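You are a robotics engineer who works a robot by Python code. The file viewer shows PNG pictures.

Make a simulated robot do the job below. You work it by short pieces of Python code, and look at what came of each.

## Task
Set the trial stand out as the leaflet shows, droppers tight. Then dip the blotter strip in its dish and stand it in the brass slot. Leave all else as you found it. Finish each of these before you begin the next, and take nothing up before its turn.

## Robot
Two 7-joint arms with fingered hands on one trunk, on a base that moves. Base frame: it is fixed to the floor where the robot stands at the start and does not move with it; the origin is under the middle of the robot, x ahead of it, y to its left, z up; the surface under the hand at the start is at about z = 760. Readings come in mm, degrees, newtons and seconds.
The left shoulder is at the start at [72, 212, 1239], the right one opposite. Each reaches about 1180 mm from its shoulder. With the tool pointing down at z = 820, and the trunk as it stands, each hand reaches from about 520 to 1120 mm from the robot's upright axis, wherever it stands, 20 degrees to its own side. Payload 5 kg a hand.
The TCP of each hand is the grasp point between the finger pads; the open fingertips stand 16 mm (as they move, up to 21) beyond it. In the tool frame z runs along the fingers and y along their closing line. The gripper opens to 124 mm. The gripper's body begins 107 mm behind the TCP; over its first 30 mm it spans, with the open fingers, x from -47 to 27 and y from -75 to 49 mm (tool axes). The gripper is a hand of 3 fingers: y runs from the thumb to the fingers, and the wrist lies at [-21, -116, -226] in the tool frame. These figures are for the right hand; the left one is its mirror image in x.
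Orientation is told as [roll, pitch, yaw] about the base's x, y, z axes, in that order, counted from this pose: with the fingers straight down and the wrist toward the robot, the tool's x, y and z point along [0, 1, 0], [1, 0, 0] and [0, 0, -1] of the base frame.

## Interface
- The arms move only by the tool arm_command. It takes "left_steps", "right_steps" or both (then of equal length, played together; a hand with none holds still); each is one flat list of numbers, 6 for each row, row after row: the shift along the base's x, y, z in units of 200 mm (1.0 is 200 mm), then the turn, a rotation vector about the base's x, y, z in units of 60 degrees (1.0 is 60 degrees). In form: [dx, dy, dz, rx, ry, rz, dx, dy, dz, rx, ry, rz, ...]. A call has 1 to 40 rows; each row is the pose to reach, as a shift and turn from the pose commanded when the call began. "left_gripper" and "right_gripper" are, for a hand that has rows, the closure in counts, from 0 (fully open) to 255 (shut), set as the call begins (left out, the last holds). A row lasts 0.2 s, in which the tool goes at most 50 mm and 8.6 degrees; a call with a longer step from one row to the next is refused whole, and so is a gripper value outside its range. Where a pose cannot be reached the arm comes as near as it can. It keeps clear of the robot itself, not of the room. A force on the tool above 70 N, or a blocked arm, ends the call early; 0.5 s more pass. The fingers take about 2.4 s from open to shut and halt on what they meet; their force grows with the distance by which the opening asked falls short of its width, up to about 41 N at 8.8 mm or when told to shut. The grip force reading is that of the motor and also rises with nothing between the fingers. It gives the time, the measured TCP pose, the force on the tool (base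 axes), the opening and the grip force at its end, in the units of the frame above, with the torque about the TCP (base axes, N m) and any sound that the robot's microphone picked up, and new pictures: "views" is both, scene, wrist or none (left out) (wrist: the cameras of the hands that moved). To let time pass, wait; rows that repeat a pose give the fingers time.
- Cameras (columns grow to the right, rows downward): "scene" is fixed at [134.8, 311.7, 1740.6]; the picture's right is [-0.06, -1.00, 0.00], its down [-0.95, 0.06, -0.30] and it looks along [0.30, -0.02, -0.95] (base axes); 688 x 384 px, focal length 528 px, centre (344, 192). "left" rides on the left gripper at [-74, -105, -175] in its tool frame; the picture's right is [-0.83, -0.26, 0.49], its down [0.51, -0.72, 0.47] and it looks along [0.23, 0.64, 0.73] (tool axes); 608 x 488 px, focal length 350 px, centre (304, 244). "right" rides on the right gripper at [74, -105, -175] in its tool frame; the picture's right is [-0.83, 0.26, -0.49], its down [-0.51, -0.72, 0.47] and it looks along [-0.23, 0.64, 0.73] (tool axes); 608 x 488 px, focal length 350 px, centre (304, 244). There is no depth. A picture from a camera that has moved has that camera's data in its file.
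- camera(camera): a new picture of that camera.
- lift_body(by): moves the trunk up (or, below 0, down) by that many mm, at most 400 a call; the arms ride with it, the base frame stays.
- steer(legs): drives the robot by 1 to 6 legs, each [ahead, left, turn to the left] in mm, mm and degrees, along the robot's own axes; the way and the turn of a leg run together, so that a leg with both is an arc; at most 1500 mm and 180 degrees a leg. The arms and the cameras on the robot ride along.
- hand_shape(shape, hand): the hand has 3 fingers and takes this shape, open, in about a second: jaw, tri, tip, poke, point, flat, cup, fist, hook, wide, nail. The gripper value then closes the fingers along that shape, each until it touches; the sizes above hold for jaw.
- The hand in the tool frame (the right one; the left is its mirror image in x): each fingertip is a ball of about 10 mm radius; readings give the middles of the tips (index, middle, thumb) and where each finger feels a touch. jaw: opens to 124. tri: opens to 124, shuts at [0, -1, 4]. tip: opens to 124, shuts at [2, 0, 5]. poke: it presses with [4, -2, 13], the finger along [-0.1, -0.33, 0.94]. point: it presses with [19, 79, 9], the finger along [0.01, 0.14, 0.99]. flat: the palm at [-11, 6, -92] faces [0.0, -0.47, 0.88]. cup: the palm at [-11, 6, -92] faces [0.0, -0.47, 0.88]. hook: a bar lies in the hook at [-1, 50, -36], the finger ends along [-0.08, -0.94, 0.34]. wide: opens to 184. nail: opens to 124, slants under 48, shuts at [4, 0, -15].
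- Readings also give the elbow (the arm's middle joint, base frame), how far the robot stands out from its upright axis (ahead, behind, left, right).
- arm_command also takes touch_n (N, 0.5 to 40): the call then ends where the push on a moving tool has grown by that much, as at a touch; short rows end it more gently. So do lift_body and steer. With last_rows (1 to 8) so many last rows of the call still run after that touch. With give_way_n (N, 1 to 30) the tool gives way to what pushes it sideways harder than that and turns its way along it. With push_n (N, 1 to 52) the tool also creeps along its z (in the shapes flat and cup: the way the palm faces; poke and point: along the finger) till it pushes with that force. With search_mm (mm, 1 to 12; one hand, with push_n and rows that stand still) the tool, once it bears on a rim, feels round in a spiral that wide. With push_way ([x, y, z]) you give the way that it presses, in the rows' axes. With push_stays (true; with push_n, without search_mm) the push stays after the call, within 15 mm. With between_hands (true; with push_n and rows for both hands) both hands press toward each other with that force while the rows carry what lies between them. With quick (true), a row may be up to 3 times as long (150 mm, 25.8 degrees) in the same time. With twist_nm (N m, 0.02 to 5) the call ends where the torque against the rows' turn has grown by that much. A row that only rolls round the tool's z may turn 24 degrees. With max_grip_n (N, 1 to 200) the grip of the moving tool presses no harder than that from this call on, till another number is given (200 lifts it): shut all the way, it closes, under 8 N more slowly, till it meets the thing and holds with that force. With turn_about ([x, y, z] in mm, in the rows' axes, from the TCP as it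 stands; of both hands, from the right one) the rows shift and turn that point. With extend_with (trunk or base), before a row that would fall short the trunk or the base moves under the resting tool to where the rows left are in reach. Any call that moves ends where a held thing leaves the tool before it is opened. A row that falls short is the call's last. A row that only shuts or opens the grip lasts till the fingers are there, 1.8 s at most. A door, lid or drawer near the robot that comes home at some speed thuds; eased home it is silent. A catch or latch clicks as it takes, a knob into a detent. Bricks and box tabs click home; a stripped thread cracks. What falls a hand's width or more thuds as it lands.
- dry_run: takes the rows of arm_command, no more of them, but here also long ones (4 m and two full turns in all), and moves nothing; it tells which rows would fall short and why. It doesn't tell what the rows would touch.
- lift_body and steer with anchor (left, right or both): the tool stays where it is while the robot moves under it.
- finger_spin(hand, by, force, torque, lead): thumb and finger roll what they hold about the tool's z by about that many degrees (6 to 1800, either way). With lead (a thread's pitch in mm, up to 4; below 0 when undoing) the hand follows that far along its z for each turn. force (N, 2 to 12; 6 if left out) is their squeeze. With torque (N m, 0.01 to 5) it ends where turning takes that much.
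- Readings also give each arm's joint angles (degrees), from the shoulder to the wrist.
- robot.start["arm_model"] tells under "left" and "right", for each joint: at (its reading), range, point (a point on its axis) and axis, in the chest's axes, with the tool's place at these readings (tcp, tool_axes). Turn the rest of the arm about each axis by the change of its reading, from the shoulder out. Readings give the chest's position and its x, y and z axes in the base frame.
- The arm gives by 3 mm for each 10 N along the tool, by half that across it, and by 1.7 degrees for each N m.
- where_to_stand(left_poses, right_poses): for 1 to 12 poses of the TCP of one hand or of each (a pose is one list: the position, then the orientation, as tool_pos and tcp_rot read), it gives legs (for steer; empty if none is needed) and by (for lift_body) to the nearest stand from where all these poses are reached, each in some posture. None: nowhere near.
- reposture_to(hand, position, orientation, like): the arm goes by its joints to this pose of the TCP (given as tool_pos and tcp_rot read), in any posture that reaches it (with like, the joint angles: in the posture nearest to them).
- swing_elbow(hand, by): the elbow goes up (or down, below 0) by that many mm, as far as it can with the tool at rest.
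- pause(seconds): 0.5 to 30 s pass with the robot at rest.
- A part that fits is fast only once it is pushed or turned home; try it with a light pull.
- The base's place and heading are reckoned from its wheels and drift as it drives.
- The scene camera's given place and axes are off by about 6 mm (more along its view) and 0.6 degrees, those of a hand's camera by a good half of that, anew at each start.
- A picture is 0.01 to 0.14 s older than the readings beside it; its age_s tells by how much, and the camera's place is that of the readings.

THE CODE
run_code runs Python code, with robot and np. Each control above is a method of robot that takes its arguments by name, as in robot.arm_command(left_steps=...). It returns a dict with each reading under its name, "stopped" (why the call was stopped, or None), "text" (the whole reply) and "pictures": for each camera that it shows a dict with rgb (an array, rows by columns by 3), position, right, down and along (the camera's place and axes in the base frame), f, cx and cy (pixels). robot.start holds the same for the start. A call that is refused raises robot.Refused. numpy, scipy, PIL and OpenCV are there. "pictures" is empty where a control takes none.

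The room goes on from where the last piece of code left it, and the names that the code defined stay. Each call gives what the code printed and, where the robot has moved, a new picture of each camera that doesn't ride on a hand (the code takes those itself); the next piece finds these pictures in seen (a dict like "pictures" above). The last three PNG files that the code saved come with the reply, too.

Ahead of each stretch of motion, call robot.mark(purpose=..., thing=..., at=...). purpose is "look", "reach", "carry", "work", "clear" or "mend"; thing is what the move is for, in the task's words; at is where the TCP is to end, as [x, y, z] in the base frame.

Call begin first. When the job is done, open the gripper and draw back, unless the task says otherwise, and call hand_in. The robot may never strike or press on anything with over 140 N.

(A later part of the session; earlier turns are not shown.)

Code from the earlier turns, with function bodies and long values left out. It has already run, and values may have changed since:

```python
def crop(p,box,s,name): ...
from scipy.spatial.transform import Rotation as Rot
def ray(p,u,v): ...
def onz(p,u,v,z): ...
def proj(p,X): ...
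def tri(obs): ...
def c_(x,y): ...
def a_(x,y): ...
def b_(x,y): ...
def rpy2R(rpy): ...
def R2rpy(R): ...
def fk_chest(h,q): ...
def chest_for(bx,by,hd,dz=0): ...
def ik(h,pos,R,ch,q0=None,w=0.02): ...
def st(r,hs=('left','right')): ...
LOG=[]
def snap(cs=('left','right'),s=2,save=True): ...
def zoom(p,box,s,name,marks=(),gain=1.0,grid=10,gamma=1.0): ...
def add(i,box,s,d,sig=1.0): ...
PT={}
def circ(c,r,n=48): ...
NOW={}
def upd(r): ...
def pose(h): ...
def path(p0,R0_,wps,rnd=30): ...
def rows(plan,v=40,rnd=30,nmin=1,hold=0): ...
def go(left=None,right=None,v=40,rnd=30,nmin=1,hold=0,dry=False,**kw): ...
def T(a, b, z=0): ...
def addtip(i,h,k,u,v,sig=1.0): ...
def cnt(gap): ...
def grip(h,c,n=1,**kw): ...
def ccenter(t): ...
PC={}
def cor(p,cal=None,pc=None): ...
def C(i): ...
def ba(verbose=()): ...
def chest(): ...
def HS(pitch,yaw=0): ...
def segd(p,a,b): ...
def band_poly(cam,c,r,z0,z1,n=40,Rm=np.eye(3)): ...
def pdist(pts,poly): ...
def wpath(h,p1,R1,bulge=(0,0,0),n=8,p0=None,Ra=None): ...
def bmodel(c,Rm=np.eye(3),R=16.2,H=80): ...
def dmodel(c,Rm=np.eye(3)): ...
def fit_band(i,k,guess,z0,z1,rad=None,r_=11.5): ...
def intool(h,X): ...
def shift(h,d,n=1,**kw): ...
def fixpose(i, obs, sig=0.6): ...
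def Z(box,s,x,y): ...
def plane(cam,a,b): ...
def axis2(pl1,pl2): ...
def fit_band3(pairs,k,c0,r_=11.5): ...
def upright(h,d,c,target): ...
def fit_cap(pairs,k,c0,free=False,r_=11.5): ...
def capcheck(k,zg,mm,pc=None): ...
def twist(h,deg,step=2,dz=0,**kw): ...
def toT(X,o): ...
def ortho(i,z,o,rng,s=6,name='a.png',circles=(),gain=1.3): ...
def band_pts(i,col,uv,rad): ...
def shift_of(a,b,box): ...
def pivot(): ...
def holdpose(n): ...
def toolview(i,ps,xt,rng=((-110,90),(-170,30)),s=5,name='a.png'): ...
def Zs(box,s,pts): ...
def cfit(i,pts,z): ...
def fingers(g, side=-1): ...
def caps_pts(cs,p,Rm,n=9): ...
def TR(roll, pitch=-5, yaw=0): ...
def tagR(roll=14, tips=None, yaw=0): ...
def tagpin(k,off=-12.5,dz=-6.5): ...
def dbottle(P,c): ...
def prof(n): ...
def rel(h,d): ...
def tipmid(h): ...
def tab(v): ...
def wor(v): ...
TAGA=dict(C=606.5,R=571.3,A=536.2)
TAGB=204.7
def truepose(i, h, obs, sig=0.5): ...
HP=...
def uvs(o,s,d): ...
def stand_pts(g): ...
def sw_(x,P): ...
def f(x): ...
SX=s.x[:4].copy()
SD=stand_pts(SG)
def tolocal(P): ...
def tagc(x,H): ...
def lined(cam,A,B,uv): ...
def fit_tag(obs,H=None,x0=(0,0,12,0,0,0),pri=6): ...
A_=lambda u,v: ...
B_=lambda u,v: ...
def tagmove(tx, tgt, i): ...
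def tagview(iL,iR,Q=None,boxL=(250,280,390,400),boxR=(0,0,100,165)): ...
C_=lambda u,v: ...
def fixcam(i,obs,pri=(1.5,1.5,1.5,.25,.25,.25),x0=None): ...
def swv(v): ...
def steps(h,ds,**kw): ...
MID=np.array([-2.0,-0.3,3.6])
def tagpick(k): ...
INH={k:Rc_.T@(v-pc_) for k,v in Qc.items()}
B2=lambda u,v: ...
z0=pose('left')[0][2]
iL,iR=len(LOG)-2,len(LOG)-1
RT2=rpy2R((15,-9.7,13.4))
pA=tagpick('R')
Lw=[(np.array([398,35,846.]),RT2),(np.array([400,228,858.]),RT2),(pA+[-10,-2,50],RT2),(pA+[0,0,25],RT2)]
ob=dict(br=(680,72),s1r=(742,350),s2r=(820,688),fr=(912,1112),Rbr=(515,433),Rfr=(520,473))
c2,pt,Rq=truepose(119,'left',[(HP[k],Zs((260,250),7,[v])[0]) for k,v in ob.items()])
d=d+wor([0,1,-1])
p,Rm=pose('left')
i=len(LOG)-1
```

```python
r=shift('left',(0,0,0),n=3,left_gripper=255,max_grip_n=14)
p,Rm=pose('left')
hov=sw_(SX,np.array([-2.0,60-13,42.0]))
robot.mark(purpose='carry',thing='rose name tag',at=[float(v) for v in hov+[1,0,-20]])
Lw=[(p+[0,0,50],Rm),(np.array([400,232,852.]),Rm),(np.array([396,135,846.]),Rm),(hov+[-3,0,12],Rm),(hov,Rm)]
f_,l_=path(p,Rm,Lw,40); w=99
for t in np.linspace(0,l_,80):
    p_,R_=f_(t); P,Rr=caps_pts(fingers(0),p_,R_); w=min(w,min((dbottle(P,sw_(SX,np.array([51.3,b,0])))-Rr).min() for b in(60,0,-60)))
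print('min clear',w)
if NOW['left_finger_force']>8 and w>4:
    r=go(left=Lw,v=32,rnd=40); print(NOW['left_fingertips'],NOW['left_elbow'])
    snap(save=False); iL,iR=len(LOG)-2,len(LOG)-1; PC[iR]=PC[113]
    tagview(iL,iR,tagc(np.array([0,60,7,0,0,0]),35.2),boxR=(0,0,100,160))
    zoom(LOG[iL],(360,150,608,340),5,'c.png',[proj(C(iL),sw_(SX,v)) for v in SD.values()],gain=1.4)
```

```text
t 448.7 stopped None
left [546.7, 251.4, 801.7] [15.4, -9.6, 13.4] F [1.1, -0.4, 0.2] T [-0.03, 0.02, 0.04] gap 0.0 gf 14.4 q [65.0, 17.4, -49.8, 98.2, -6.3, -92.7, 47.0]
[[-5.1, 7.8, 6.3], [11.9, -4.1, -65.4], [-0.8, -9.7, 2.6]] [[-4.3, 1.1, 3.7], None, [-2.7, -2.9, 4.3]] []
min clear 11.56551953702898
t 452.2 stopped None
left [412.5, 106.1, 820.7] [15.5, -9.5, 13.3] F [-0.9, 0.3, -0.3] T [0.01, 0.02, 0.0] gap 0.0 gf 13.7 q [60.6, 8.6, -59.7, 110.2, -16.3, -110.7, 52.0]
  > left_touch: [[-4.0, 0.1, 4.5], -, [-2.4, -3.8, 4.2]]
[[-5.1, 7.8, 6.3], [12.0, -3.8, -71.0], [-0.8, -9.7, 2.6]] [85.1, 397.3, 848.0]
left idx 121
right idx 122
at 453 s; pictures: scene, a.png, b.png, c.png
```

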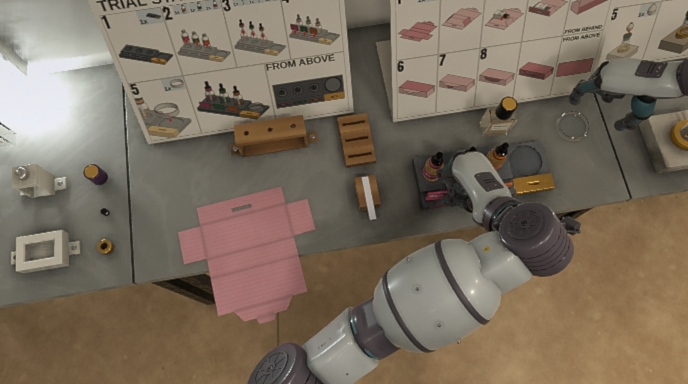

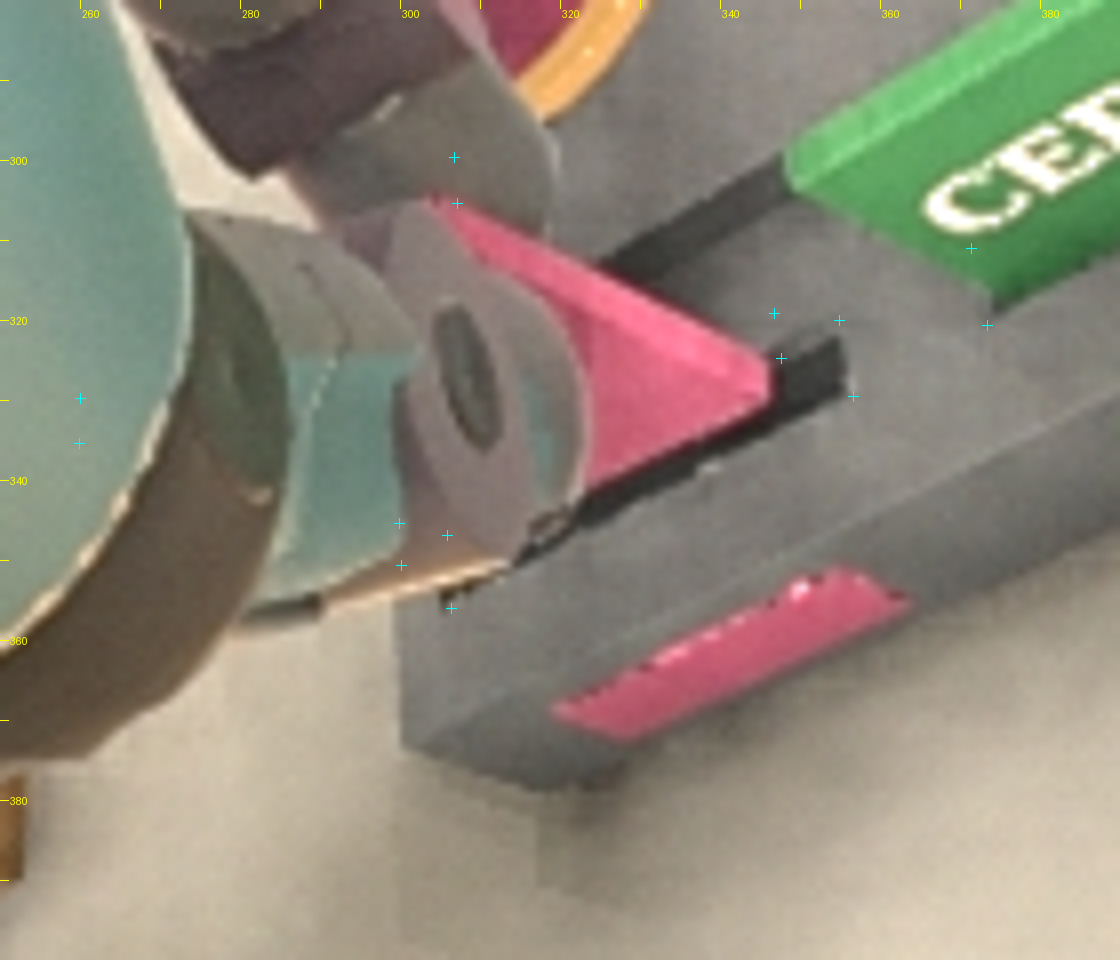

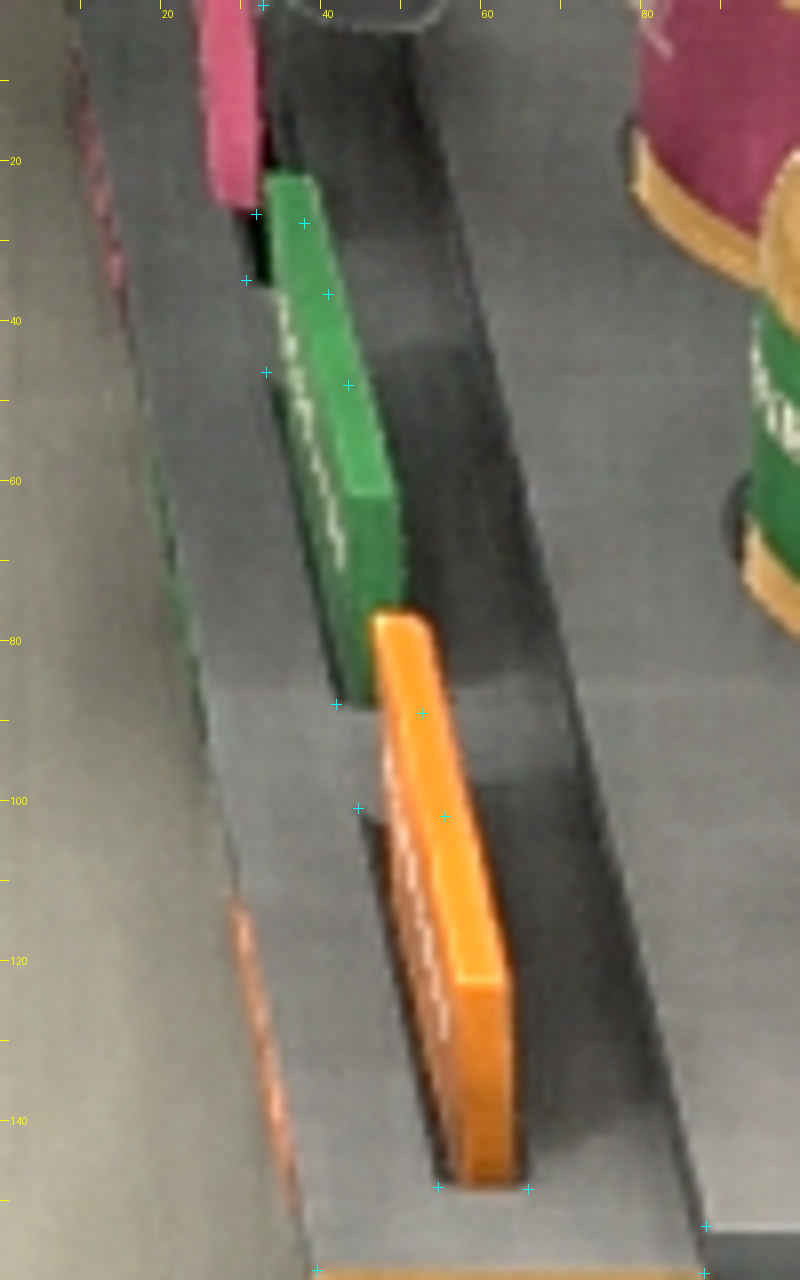

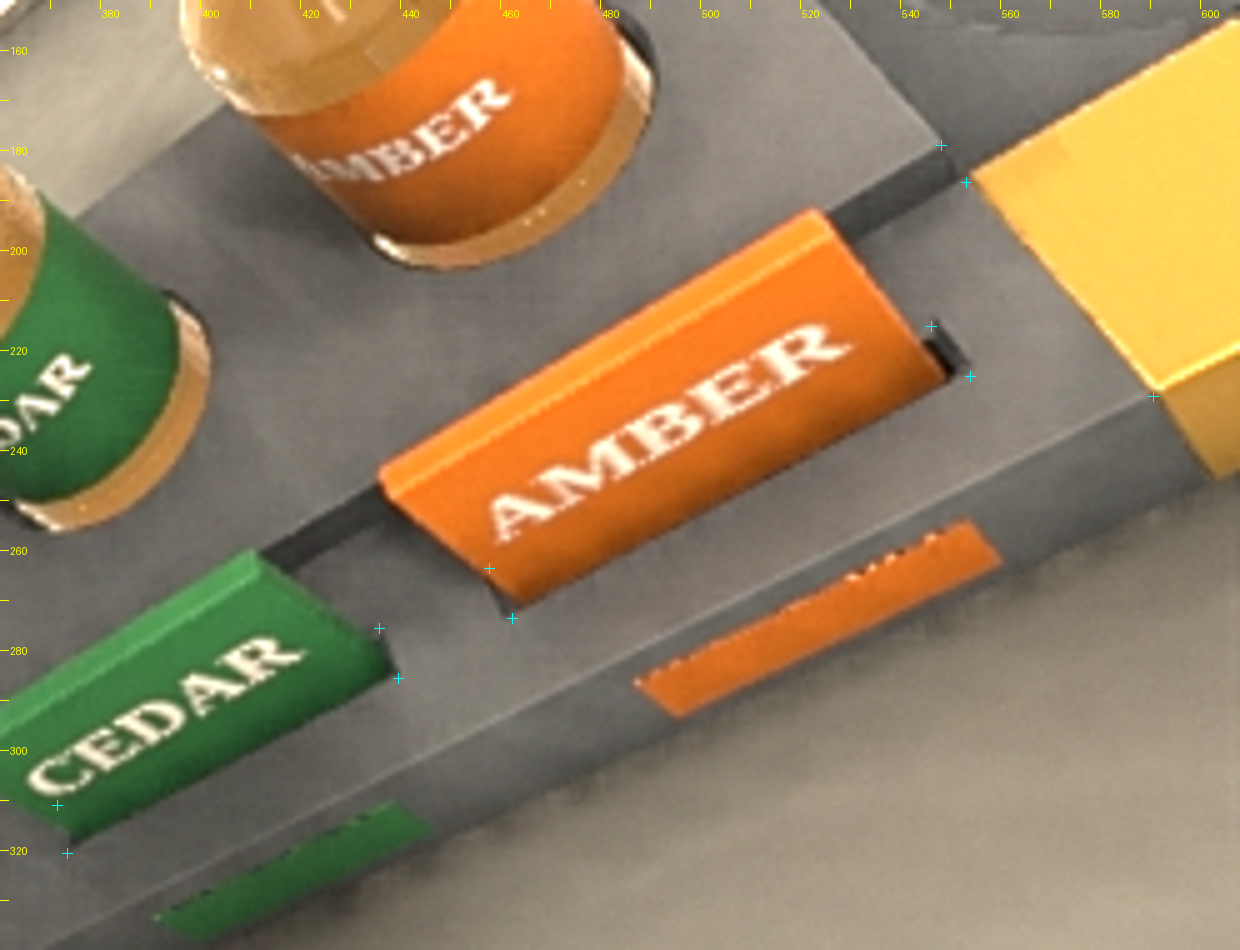

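```python
fixcam(121,dict(bBL=C_(972,176),bFL=C_(1157,391),uFR=C_(944,145),s3FR=C_(974,370),s3FL=C_(508,618),s2FR=C_(400,676),s2FL=A_(990,322),s1FR=A_(851,393),s1FL=A_(440,612)))
fixcam(122,dict(bFL=B_(316,1267),bBL=B_(705,1270),s3FR=B_(438,1186),s2FR=B_(337,705),uFR=B_(706,1230),s3FL=B_(358,808)),pri=(.5,.5,.5,.05,.05,.05),x0=PC[113])
tx=fit_tag([(121,'brt',A_(436,196)),(121,'brb',A_(768,357)),(121,'frb',A_(773,398)),(121,'frb-flb',A_(590,486)),(121,'brt-brb',A_(600,270)),(121,'frt-frb',A_(600,305)),
 (122,'frb',B_(211,207)),(122,'brb',B_(259,209)),(122,'frt-frb',B_(201,3)),(122,'brt-brb',B_(254,3))],H=35.25,x0=(0,60,7,0,0,0),pri=4)
print(tolocal(pose('left')[0]+PC[121][:3]))
p1_,R1_=tagmove(tx,(-0.3,60,3.5),121); print(p1_-pose('left')[0],R2rpy(R1_))
Q=tagc(tx,35.25); tagview(121,122,Q,boxR=(0,0,100,100))
```

```text
121 [ 0.34  0.48 -0.95 -0.03 -0.04 -0.04] [-0.5  0.4  0.2  0.1  0.  -1.1 -0.   0.4  1.  -0.5 -0.2  0.  -0.5  0.2 -0.1  0.3  0.9 -0.5]
122 [-0.62 -0.57 -0.05 -0.06  0.04  0.08] [ 0.1  0.3 -0.1  0.4  0.   0.1 -0.1 -0.2  0.  -0.6  0.  -0. ]
tag bottom centre [-2.01 60.83  6.57] rot(roll,pitch,yaw) [-1.23  1.86 -3.57] H 38.0 sd [ 0.5   0.39  0.48  0.88  0.8   1.38 10.  ] res [ 0.2 -0.9  0.2 -0.4  0.   0.3  0.2  0.1 -1.5  0.3 -1.2  0.5  0.1 -0.  -0.3]
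[-0.97 47.9  40.15]
[ 1.6  -1.33 -3.32] [ 16.44 -11.53  16.7 ]
at 453 s; pictures: a.png, b.png
```

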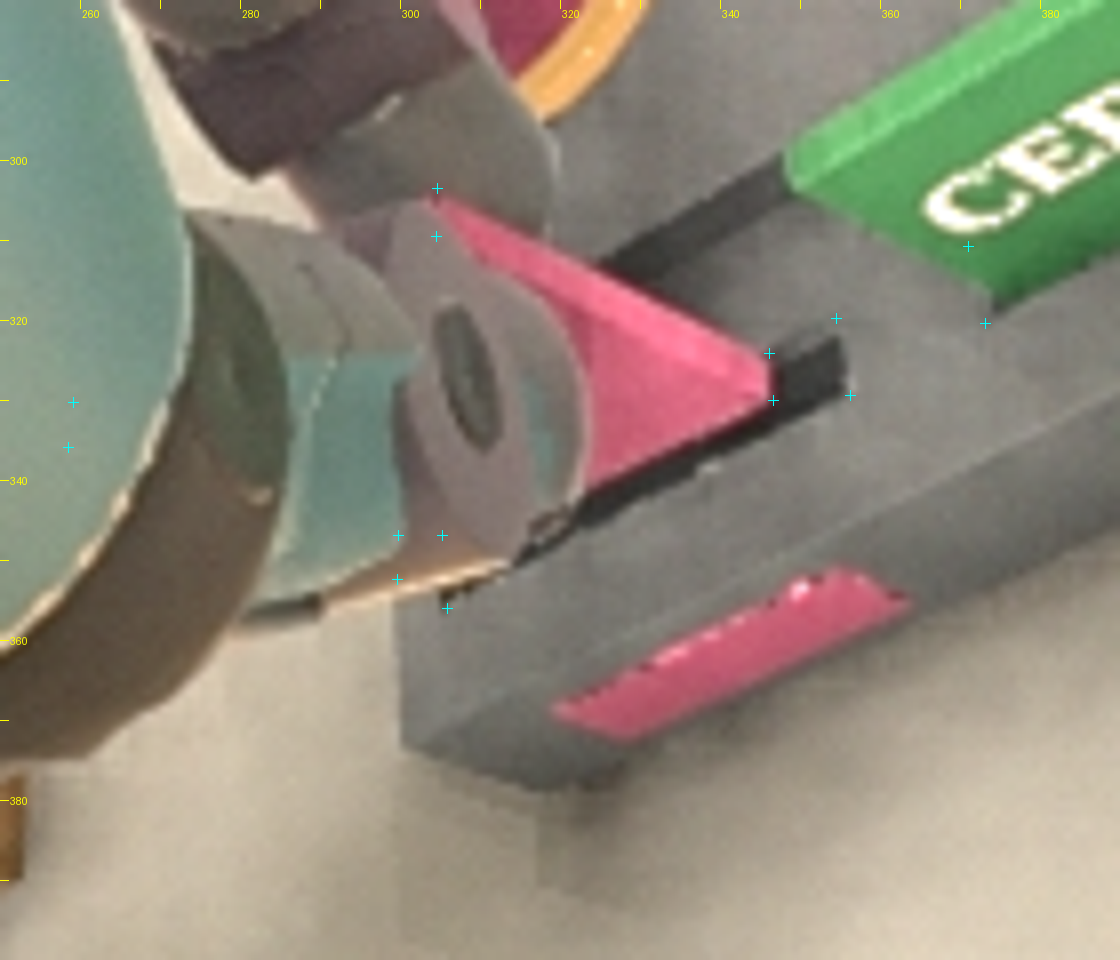

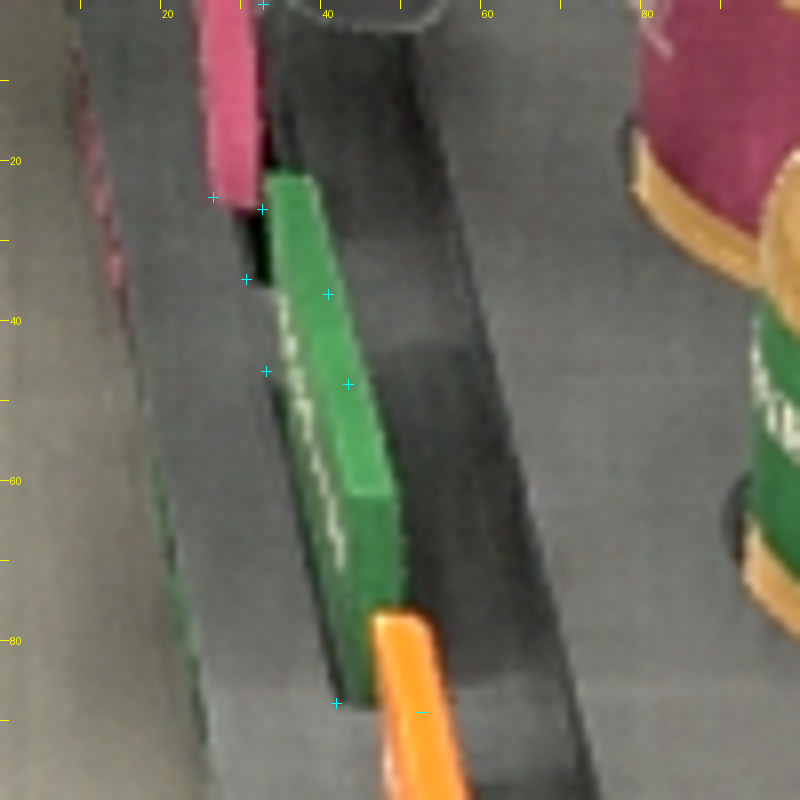

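```python
r=go(left=[(p1_,rpy2R((16.1,-11.3,16.4)))],v=10); print(NOW['left_fingertips'])
snap(save=False); iL,iR=len(LOG)-2,len(LOG)-1; PC[iR]=PC[122]; PC[iL]=PC[121]
tagview(iL,iR,tagc(np.array([0,60,3,0,0,0]),35.3),boxR=(0,0,100,100))
zoom(LOG[iL],(360,150,608,340),5,'c.png',[proj(C(iL),sw_(SX,v)) for v in SD.values()],gain=1.4)
```

```text
t 456.2 stopped None
left [414.5, 105.5, 817.8] [15.9, -11.5, 16.8] F [-0.7, 0.1, 0.5] T [0.03, 0.01, -0.01] gap 0.0 gf 14.4 q [60.6, 7.4, -60.5, 108.5, -19.6, -112.3, 54.2]
  > left_touch: [[-1.7, 0.0, 5.2], -, [-1.7, -4.8, 4.2]]
[[-3.8, 7.0, 4.8], [12.0, -3.8, -71.0], [-0.8, -9.7, 2.6]]
left idx 123
right idx 124
at 457 s; pictures: scene, a.png, b.png, c.png
```

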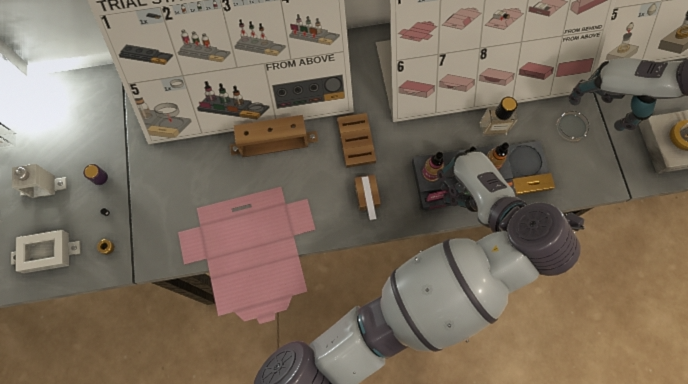

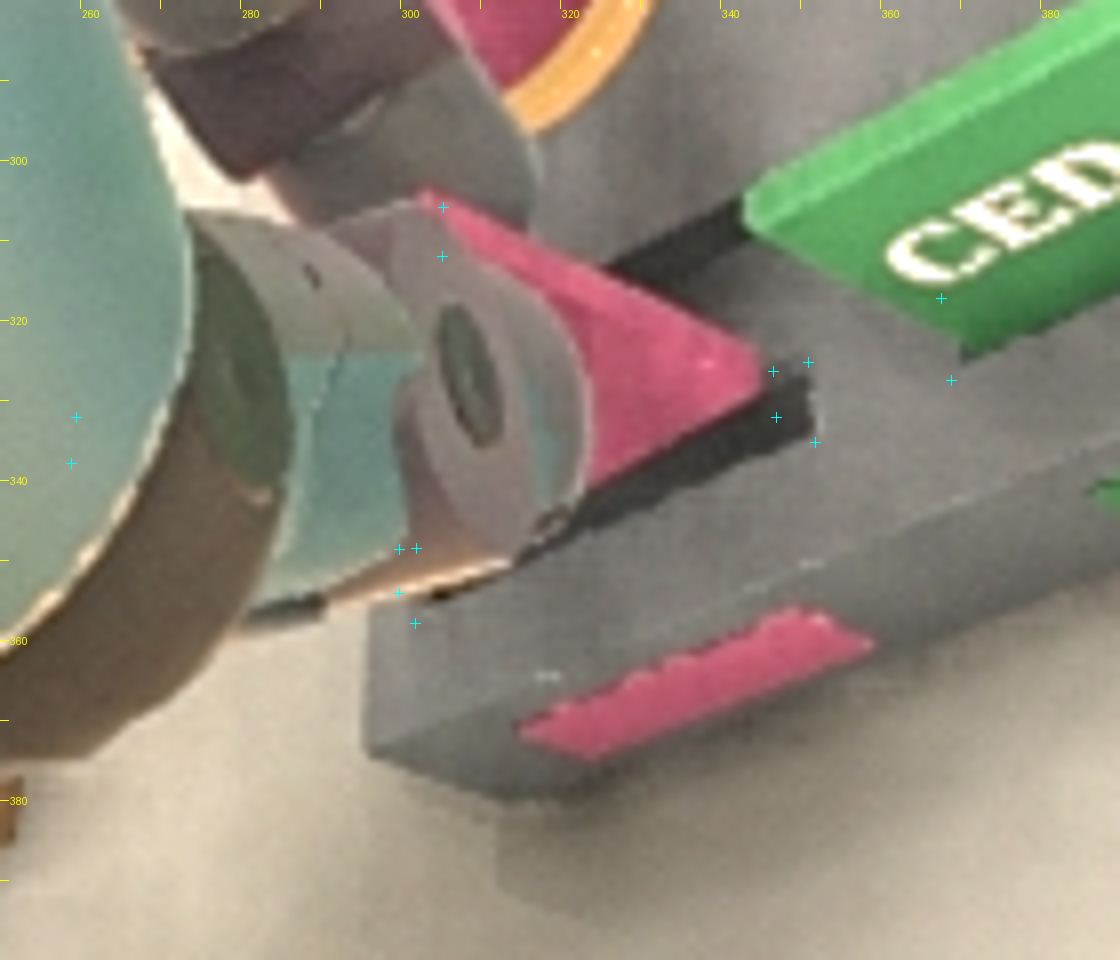

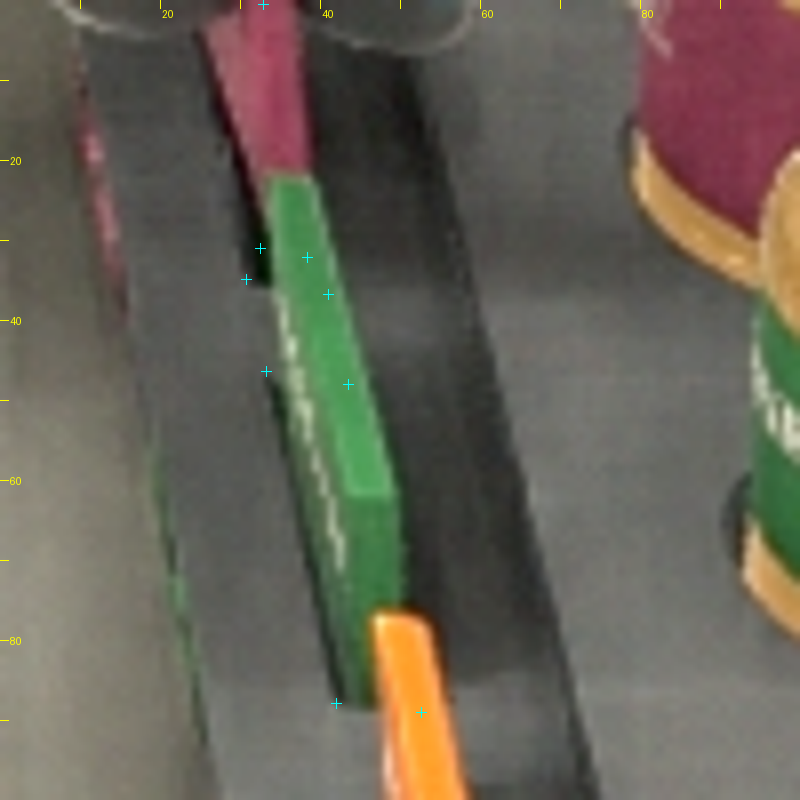

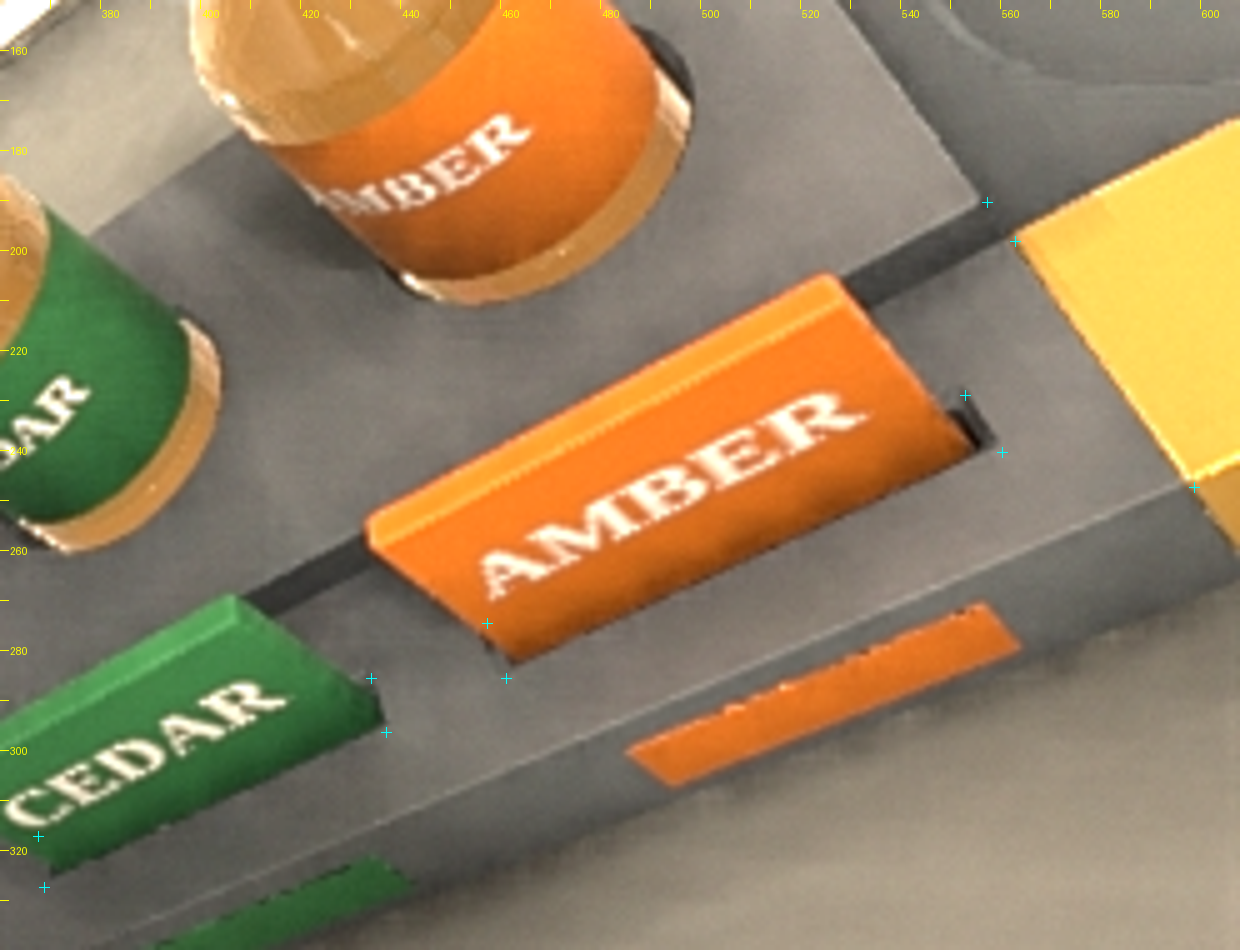

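```python
fixcam(123,dict(bBL=C_(1014,235),bFL=C_(1193,482),uFR=C_(983,198),s3FR=C_(999,447),s3FL=C_(508,671),s2FR=C_(386,724),s2FL=A_(955,371),s1FR=A_(816,433)))
tx=fit_tag([(123,'brt',A_(428,189)),(123,'brb',A_(759,347)),(123,'frb',A_(764,392)),(123,'frb-flb',A_(590,488)),(123,'brt-brb',A_(600,268)),
 (124,'frb-flb',B_(205,32)),(124,'frb-flb',B_(266,212)),(124,'frt-frb',B_(251,3)),(124,'frt-frb',B_(264,160)),(124,'brt-brb',B_(300,3)),(124,'brt-brb',B_(311,165))],H=35.25,x0=(0,60,3,0,0,0),pri=2)
print(tolocal(pose('left')[0]+PC[123][:3]))
```

```text
123 [-0.52  0.47 -0.66 -0.01  0.04 -0.  ] [-0.1  0.3 -0.3 -0.2  0.4 -0.2  0.2 -0.1 -0.4  0.1  0.2  0.4 -0.1 -0.1  0.2 -0.1]
tag bottom centre [-0.11 60.53  3.93] rot(roll,pitch,yaw) [-0.38 -0.16  3.36] H 38.0 sd [ 0.26  0.36  0.41  0.73  0.59  0.73 10.  ] res [ 0.  -0.4 -0.   0.   0.1 -0.   0.1 -0.2 -0.2  0.3 -0.2  0.1 -0.1  0.3]
[ 0.1  47.17 37.53]
at 457 s; pictures: none, as the robot has not moved
```

```python
txc=tx.copy(); txc[3:6]*=0.88
p1_,R1_=tagmove(txc,(0,60.1,3.5),123); p,Rm=pose('left'); d=p1_-p; rv=np.degrees(Rot.from_matrix(R1_@Rm.T).as_rotvec())/60; print(d,rv*60)
rs=[]
for z in [0]+list(np.arange(1.5,19,1.6)): rs+=[float(v) for v in np.r_[(d-[0,0,z])/200,rv]]
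z0=p[2]
r=upd(robot.arm_command(left_steps=rs,touch_n=3)); st(r,('left',)); print(r['left_fingertips'],r.get('left_touch'))
print('sunk',z0-pose('left')[0][2])
snap(save=False); iL,iR=len(LOG)-2,len(LOG)-1; PC[iR]=PC[122]; PC[iL]=PC[123]
tagview(iL,iR,tagc(np.array([0,60,-11.5,0,0,0]),35.3),boxR=(0,0,100,100))
```

```text
[-0.43 -0.67 -0.51] [ 0.32  0.18 -2.95]
t 462.0 stopped stopped in row 12 (left hand): the force on the tool changed by as much as was asked; the commanded pose now lies on the row's line, as far along as the tool got
left [413.3, 105.4, 802.4] [16.1, -11.4, 13.4] F [-0.5, -0.1, 0.4] T [0.0, -0.01, 0.0] gap 0.0 gf 14.4 q [60.1, 9.0, -61.7, 108.7, -18.5, -108.9, 54.0]
[[-3.8, 7.0, 4.8], [12.0, -3.8, -71.0], [-0.6, -11.4, 3.2]] [[-1.5, 0.4, 3.4], None, [-1.6, -4.2, 3.4]]
sunk 15.399999999999977
left idx 125
right idx 126
at 462 s; pictures: scene, a.png, b.png
```

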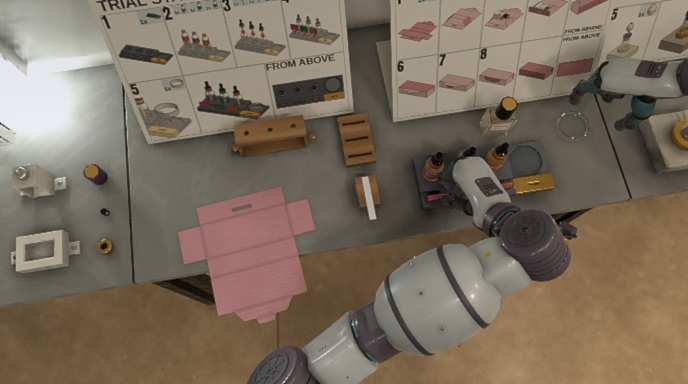

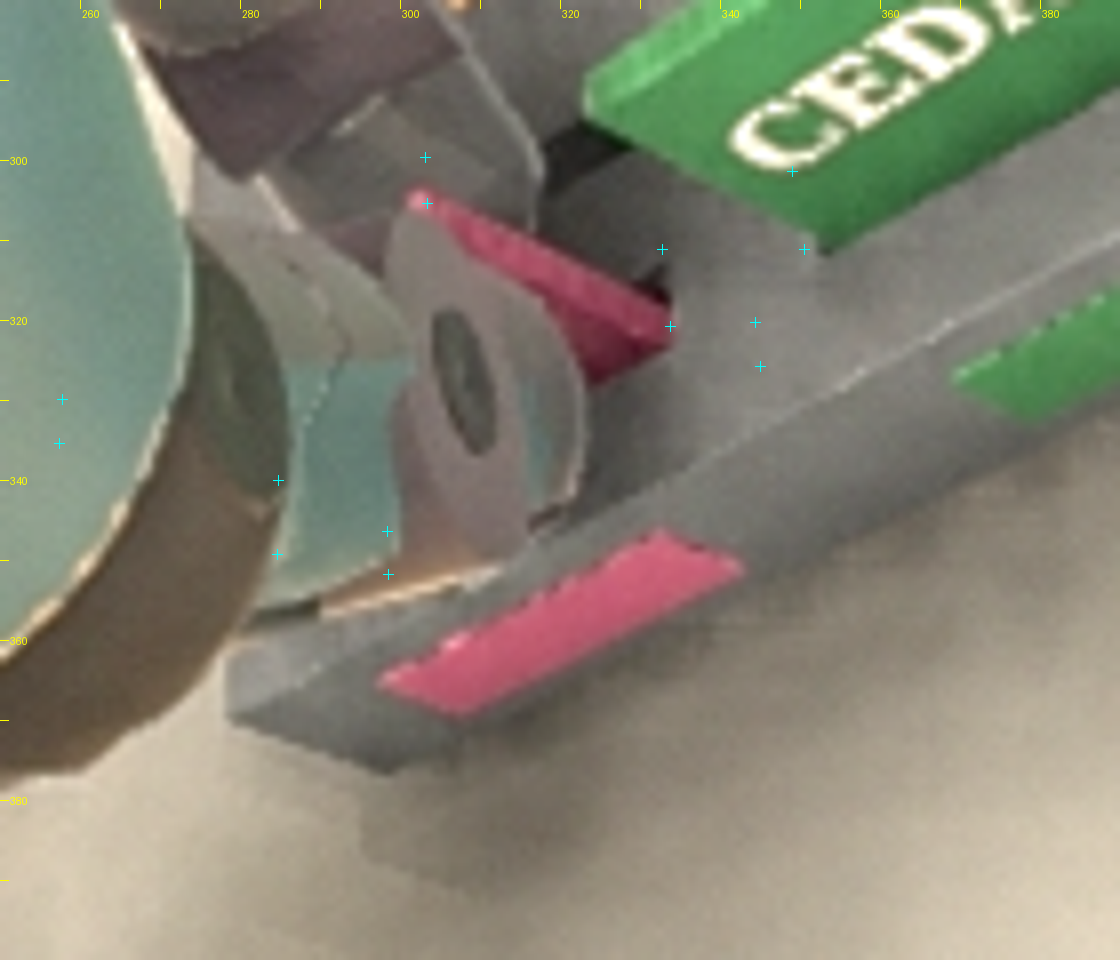

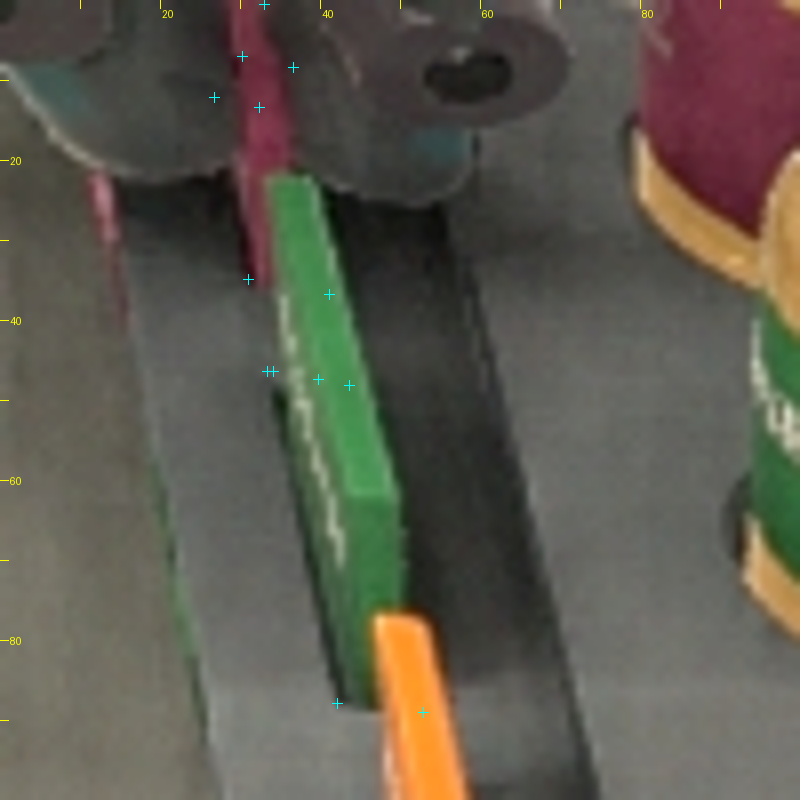

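```python
p,Rm=pose('left')
robot.mark(purpose='clear',thing='rose name tag',at=[float(v) for v in p+swv([-2,0,24])])
r=steps('left',[(0,0,0),(0,0,0),swv([0,0,5]),swv([0,0,14]),swv([-2,0,25])],left_gripper=cnt(12))
snap(save=True)
for i in range(len(LOG)):
    c=C(i); uv=[proj(c,PT[k]) for k in('stNL','stFR')]; dd=(PT['stNL']-c['position'])@c['along']
    if dd>0 and 0<uv[0][0]<LOG[i]['rgb'].shape[1] and 0<uv[0][1]<LOG[i]['rgb'].shape[0]: print(i,LOG[i]['cam'],round(dd),np.round(uv[0]),np.round(uv[1]),np.round(c['position']))
```

```text
t 465.0 stopped None
left [412.2, 103.6, 828.4] [16.1, -11.4, 13.4] F [0.1, 0.2, 0.0] T [0.0, -0.03, -0.03] gap 13.5 gf 0.1 q [61.1, 8.2, -60.8, 110.5, -18.2, -111.5, 52.1]
[[-1.9, 15.2, 4.4], [12.7, -3.4, -57.2], [-0.3, -17.0, 3.1]] None []
left idx 127
right idx 128
0 scene 989 [370. 220.] [368. 176.] [ 129.  312. 1750.]
2 right 359 [148. 322.] [197. 264.] [ 247.  227. 1171.]
3 scene 989 [370. 220.] [368. 176.] [ 129.  312. 1750.]
55 left 249 [540. 136.] [609. 234.] [ 564.  174. 1022.]
57 scene 989 [370. 220.] [368. 176.] [ 129.  312. 1750.]
58 left 249 [540. 136.] [609. 234.] [ 564.  174. 1022.]
60 scene 989 [370. 220.] [368. 176.] [ 129.  312. 1750.]
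84 scene 989 [370. 220.] [368. 176.] [ 129.  312. 1750.]
102 left 310 [170. 454.] [184. 357.] [320. -82. 968.]
104 left 311 [156. 441.] [182. 346.] [324. -94. 942.]
106 left 303 [141. 438.] [170. 342.] [323. -94. 928.]
112 left 349 [134. 450.] [161. 363.] [ 326. -156.  946.]
114 left 333 [129. 466.] [155. 374.] [ 327. -148.  938.]
116 left 327 [115. 463.] [143. 370.] [ 325. -149.  924.]
121 left 281 [201. 428.] [220. 327.] [315. -33. 944.]
123 left 287 [199. 419.] [223. 321.] [322. -44. 937.]
125 left 274 [181. 424.] [206. 322.] [312. -39. 920.]
127 left 290 [210. 428.] [230. 331.] [310. -41. 947.]
at 466 s; pictures: scene, left.png, right.png
```

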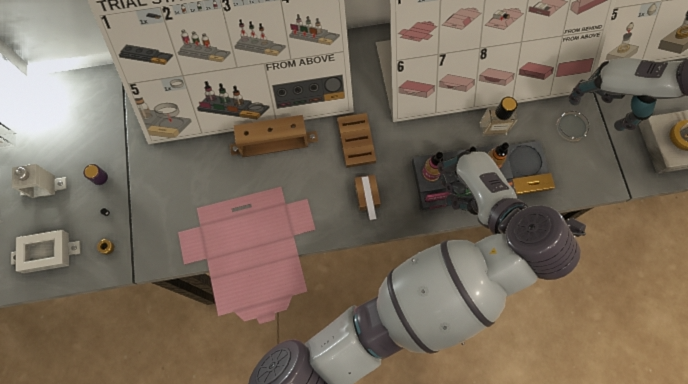

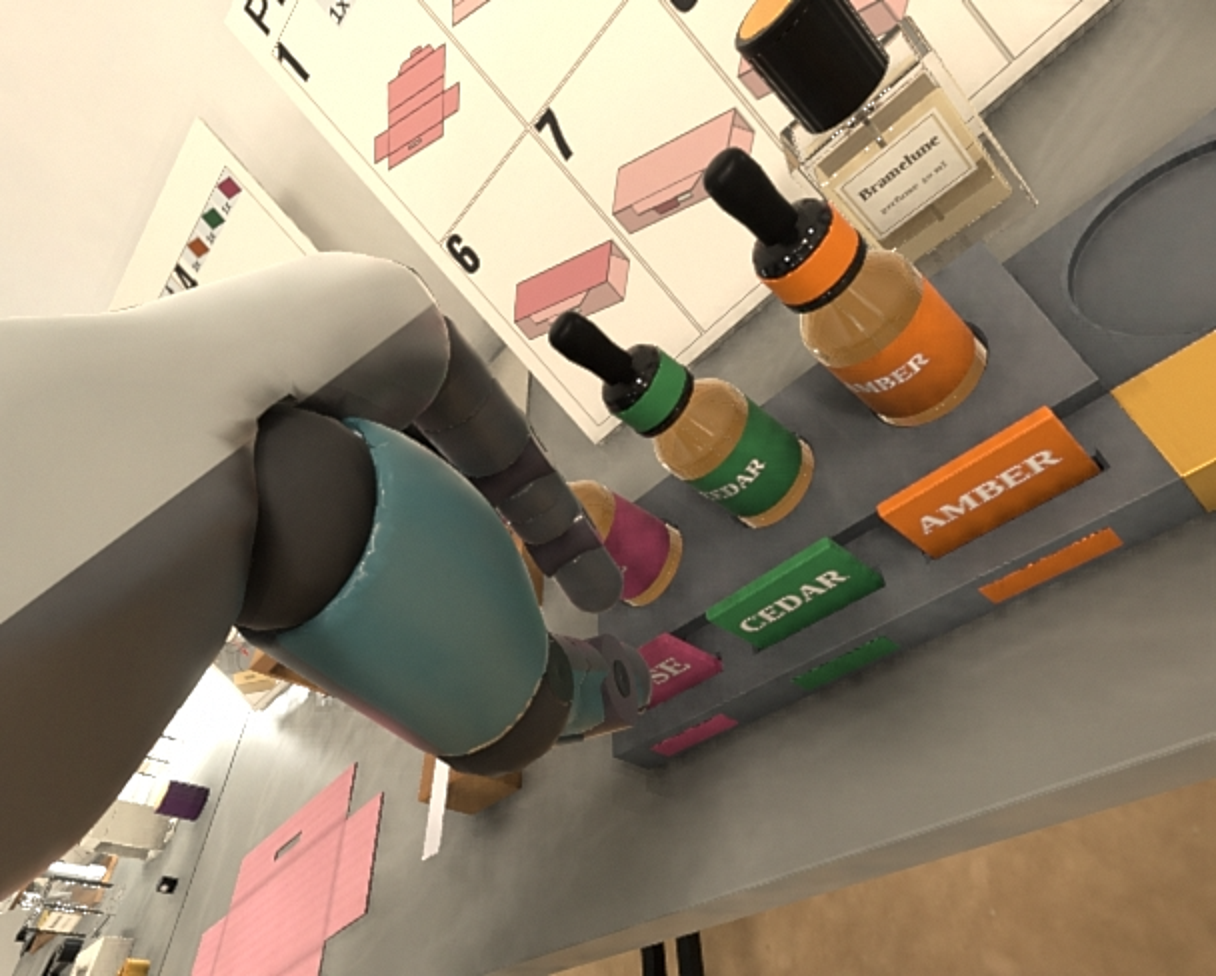

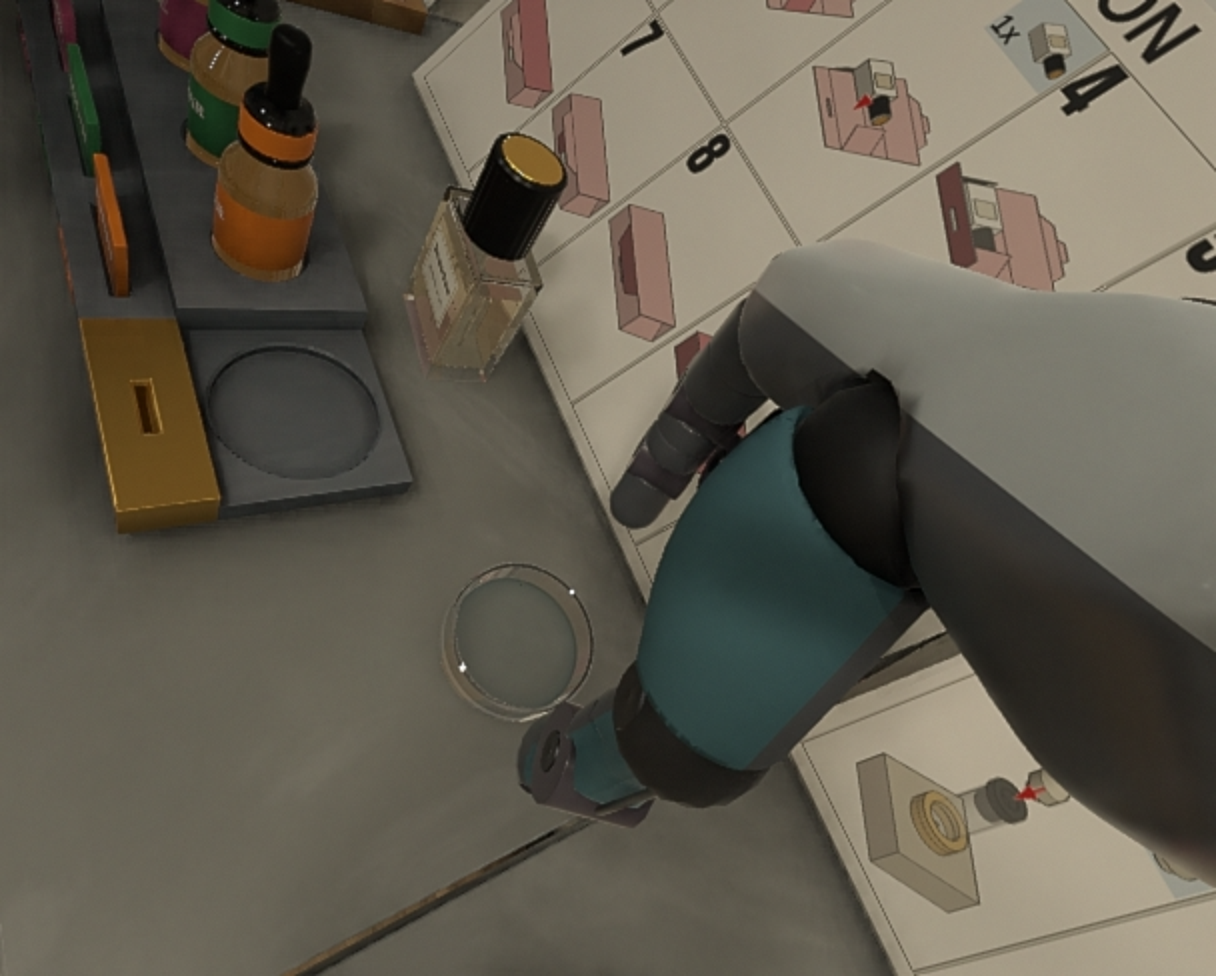

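```python
zoom(LOG[102],(150,340,240,470),9,'a.png',gain=1.2)
zoom(LOG[55],(480,100,608,290),6,'b.png',gain=1.2)
zoom(LOG[109],(290,390,420,488),8,'c.png',gain=1.2)
```

```text
at 466 s; pictures: a.png, b.png, c.png
```

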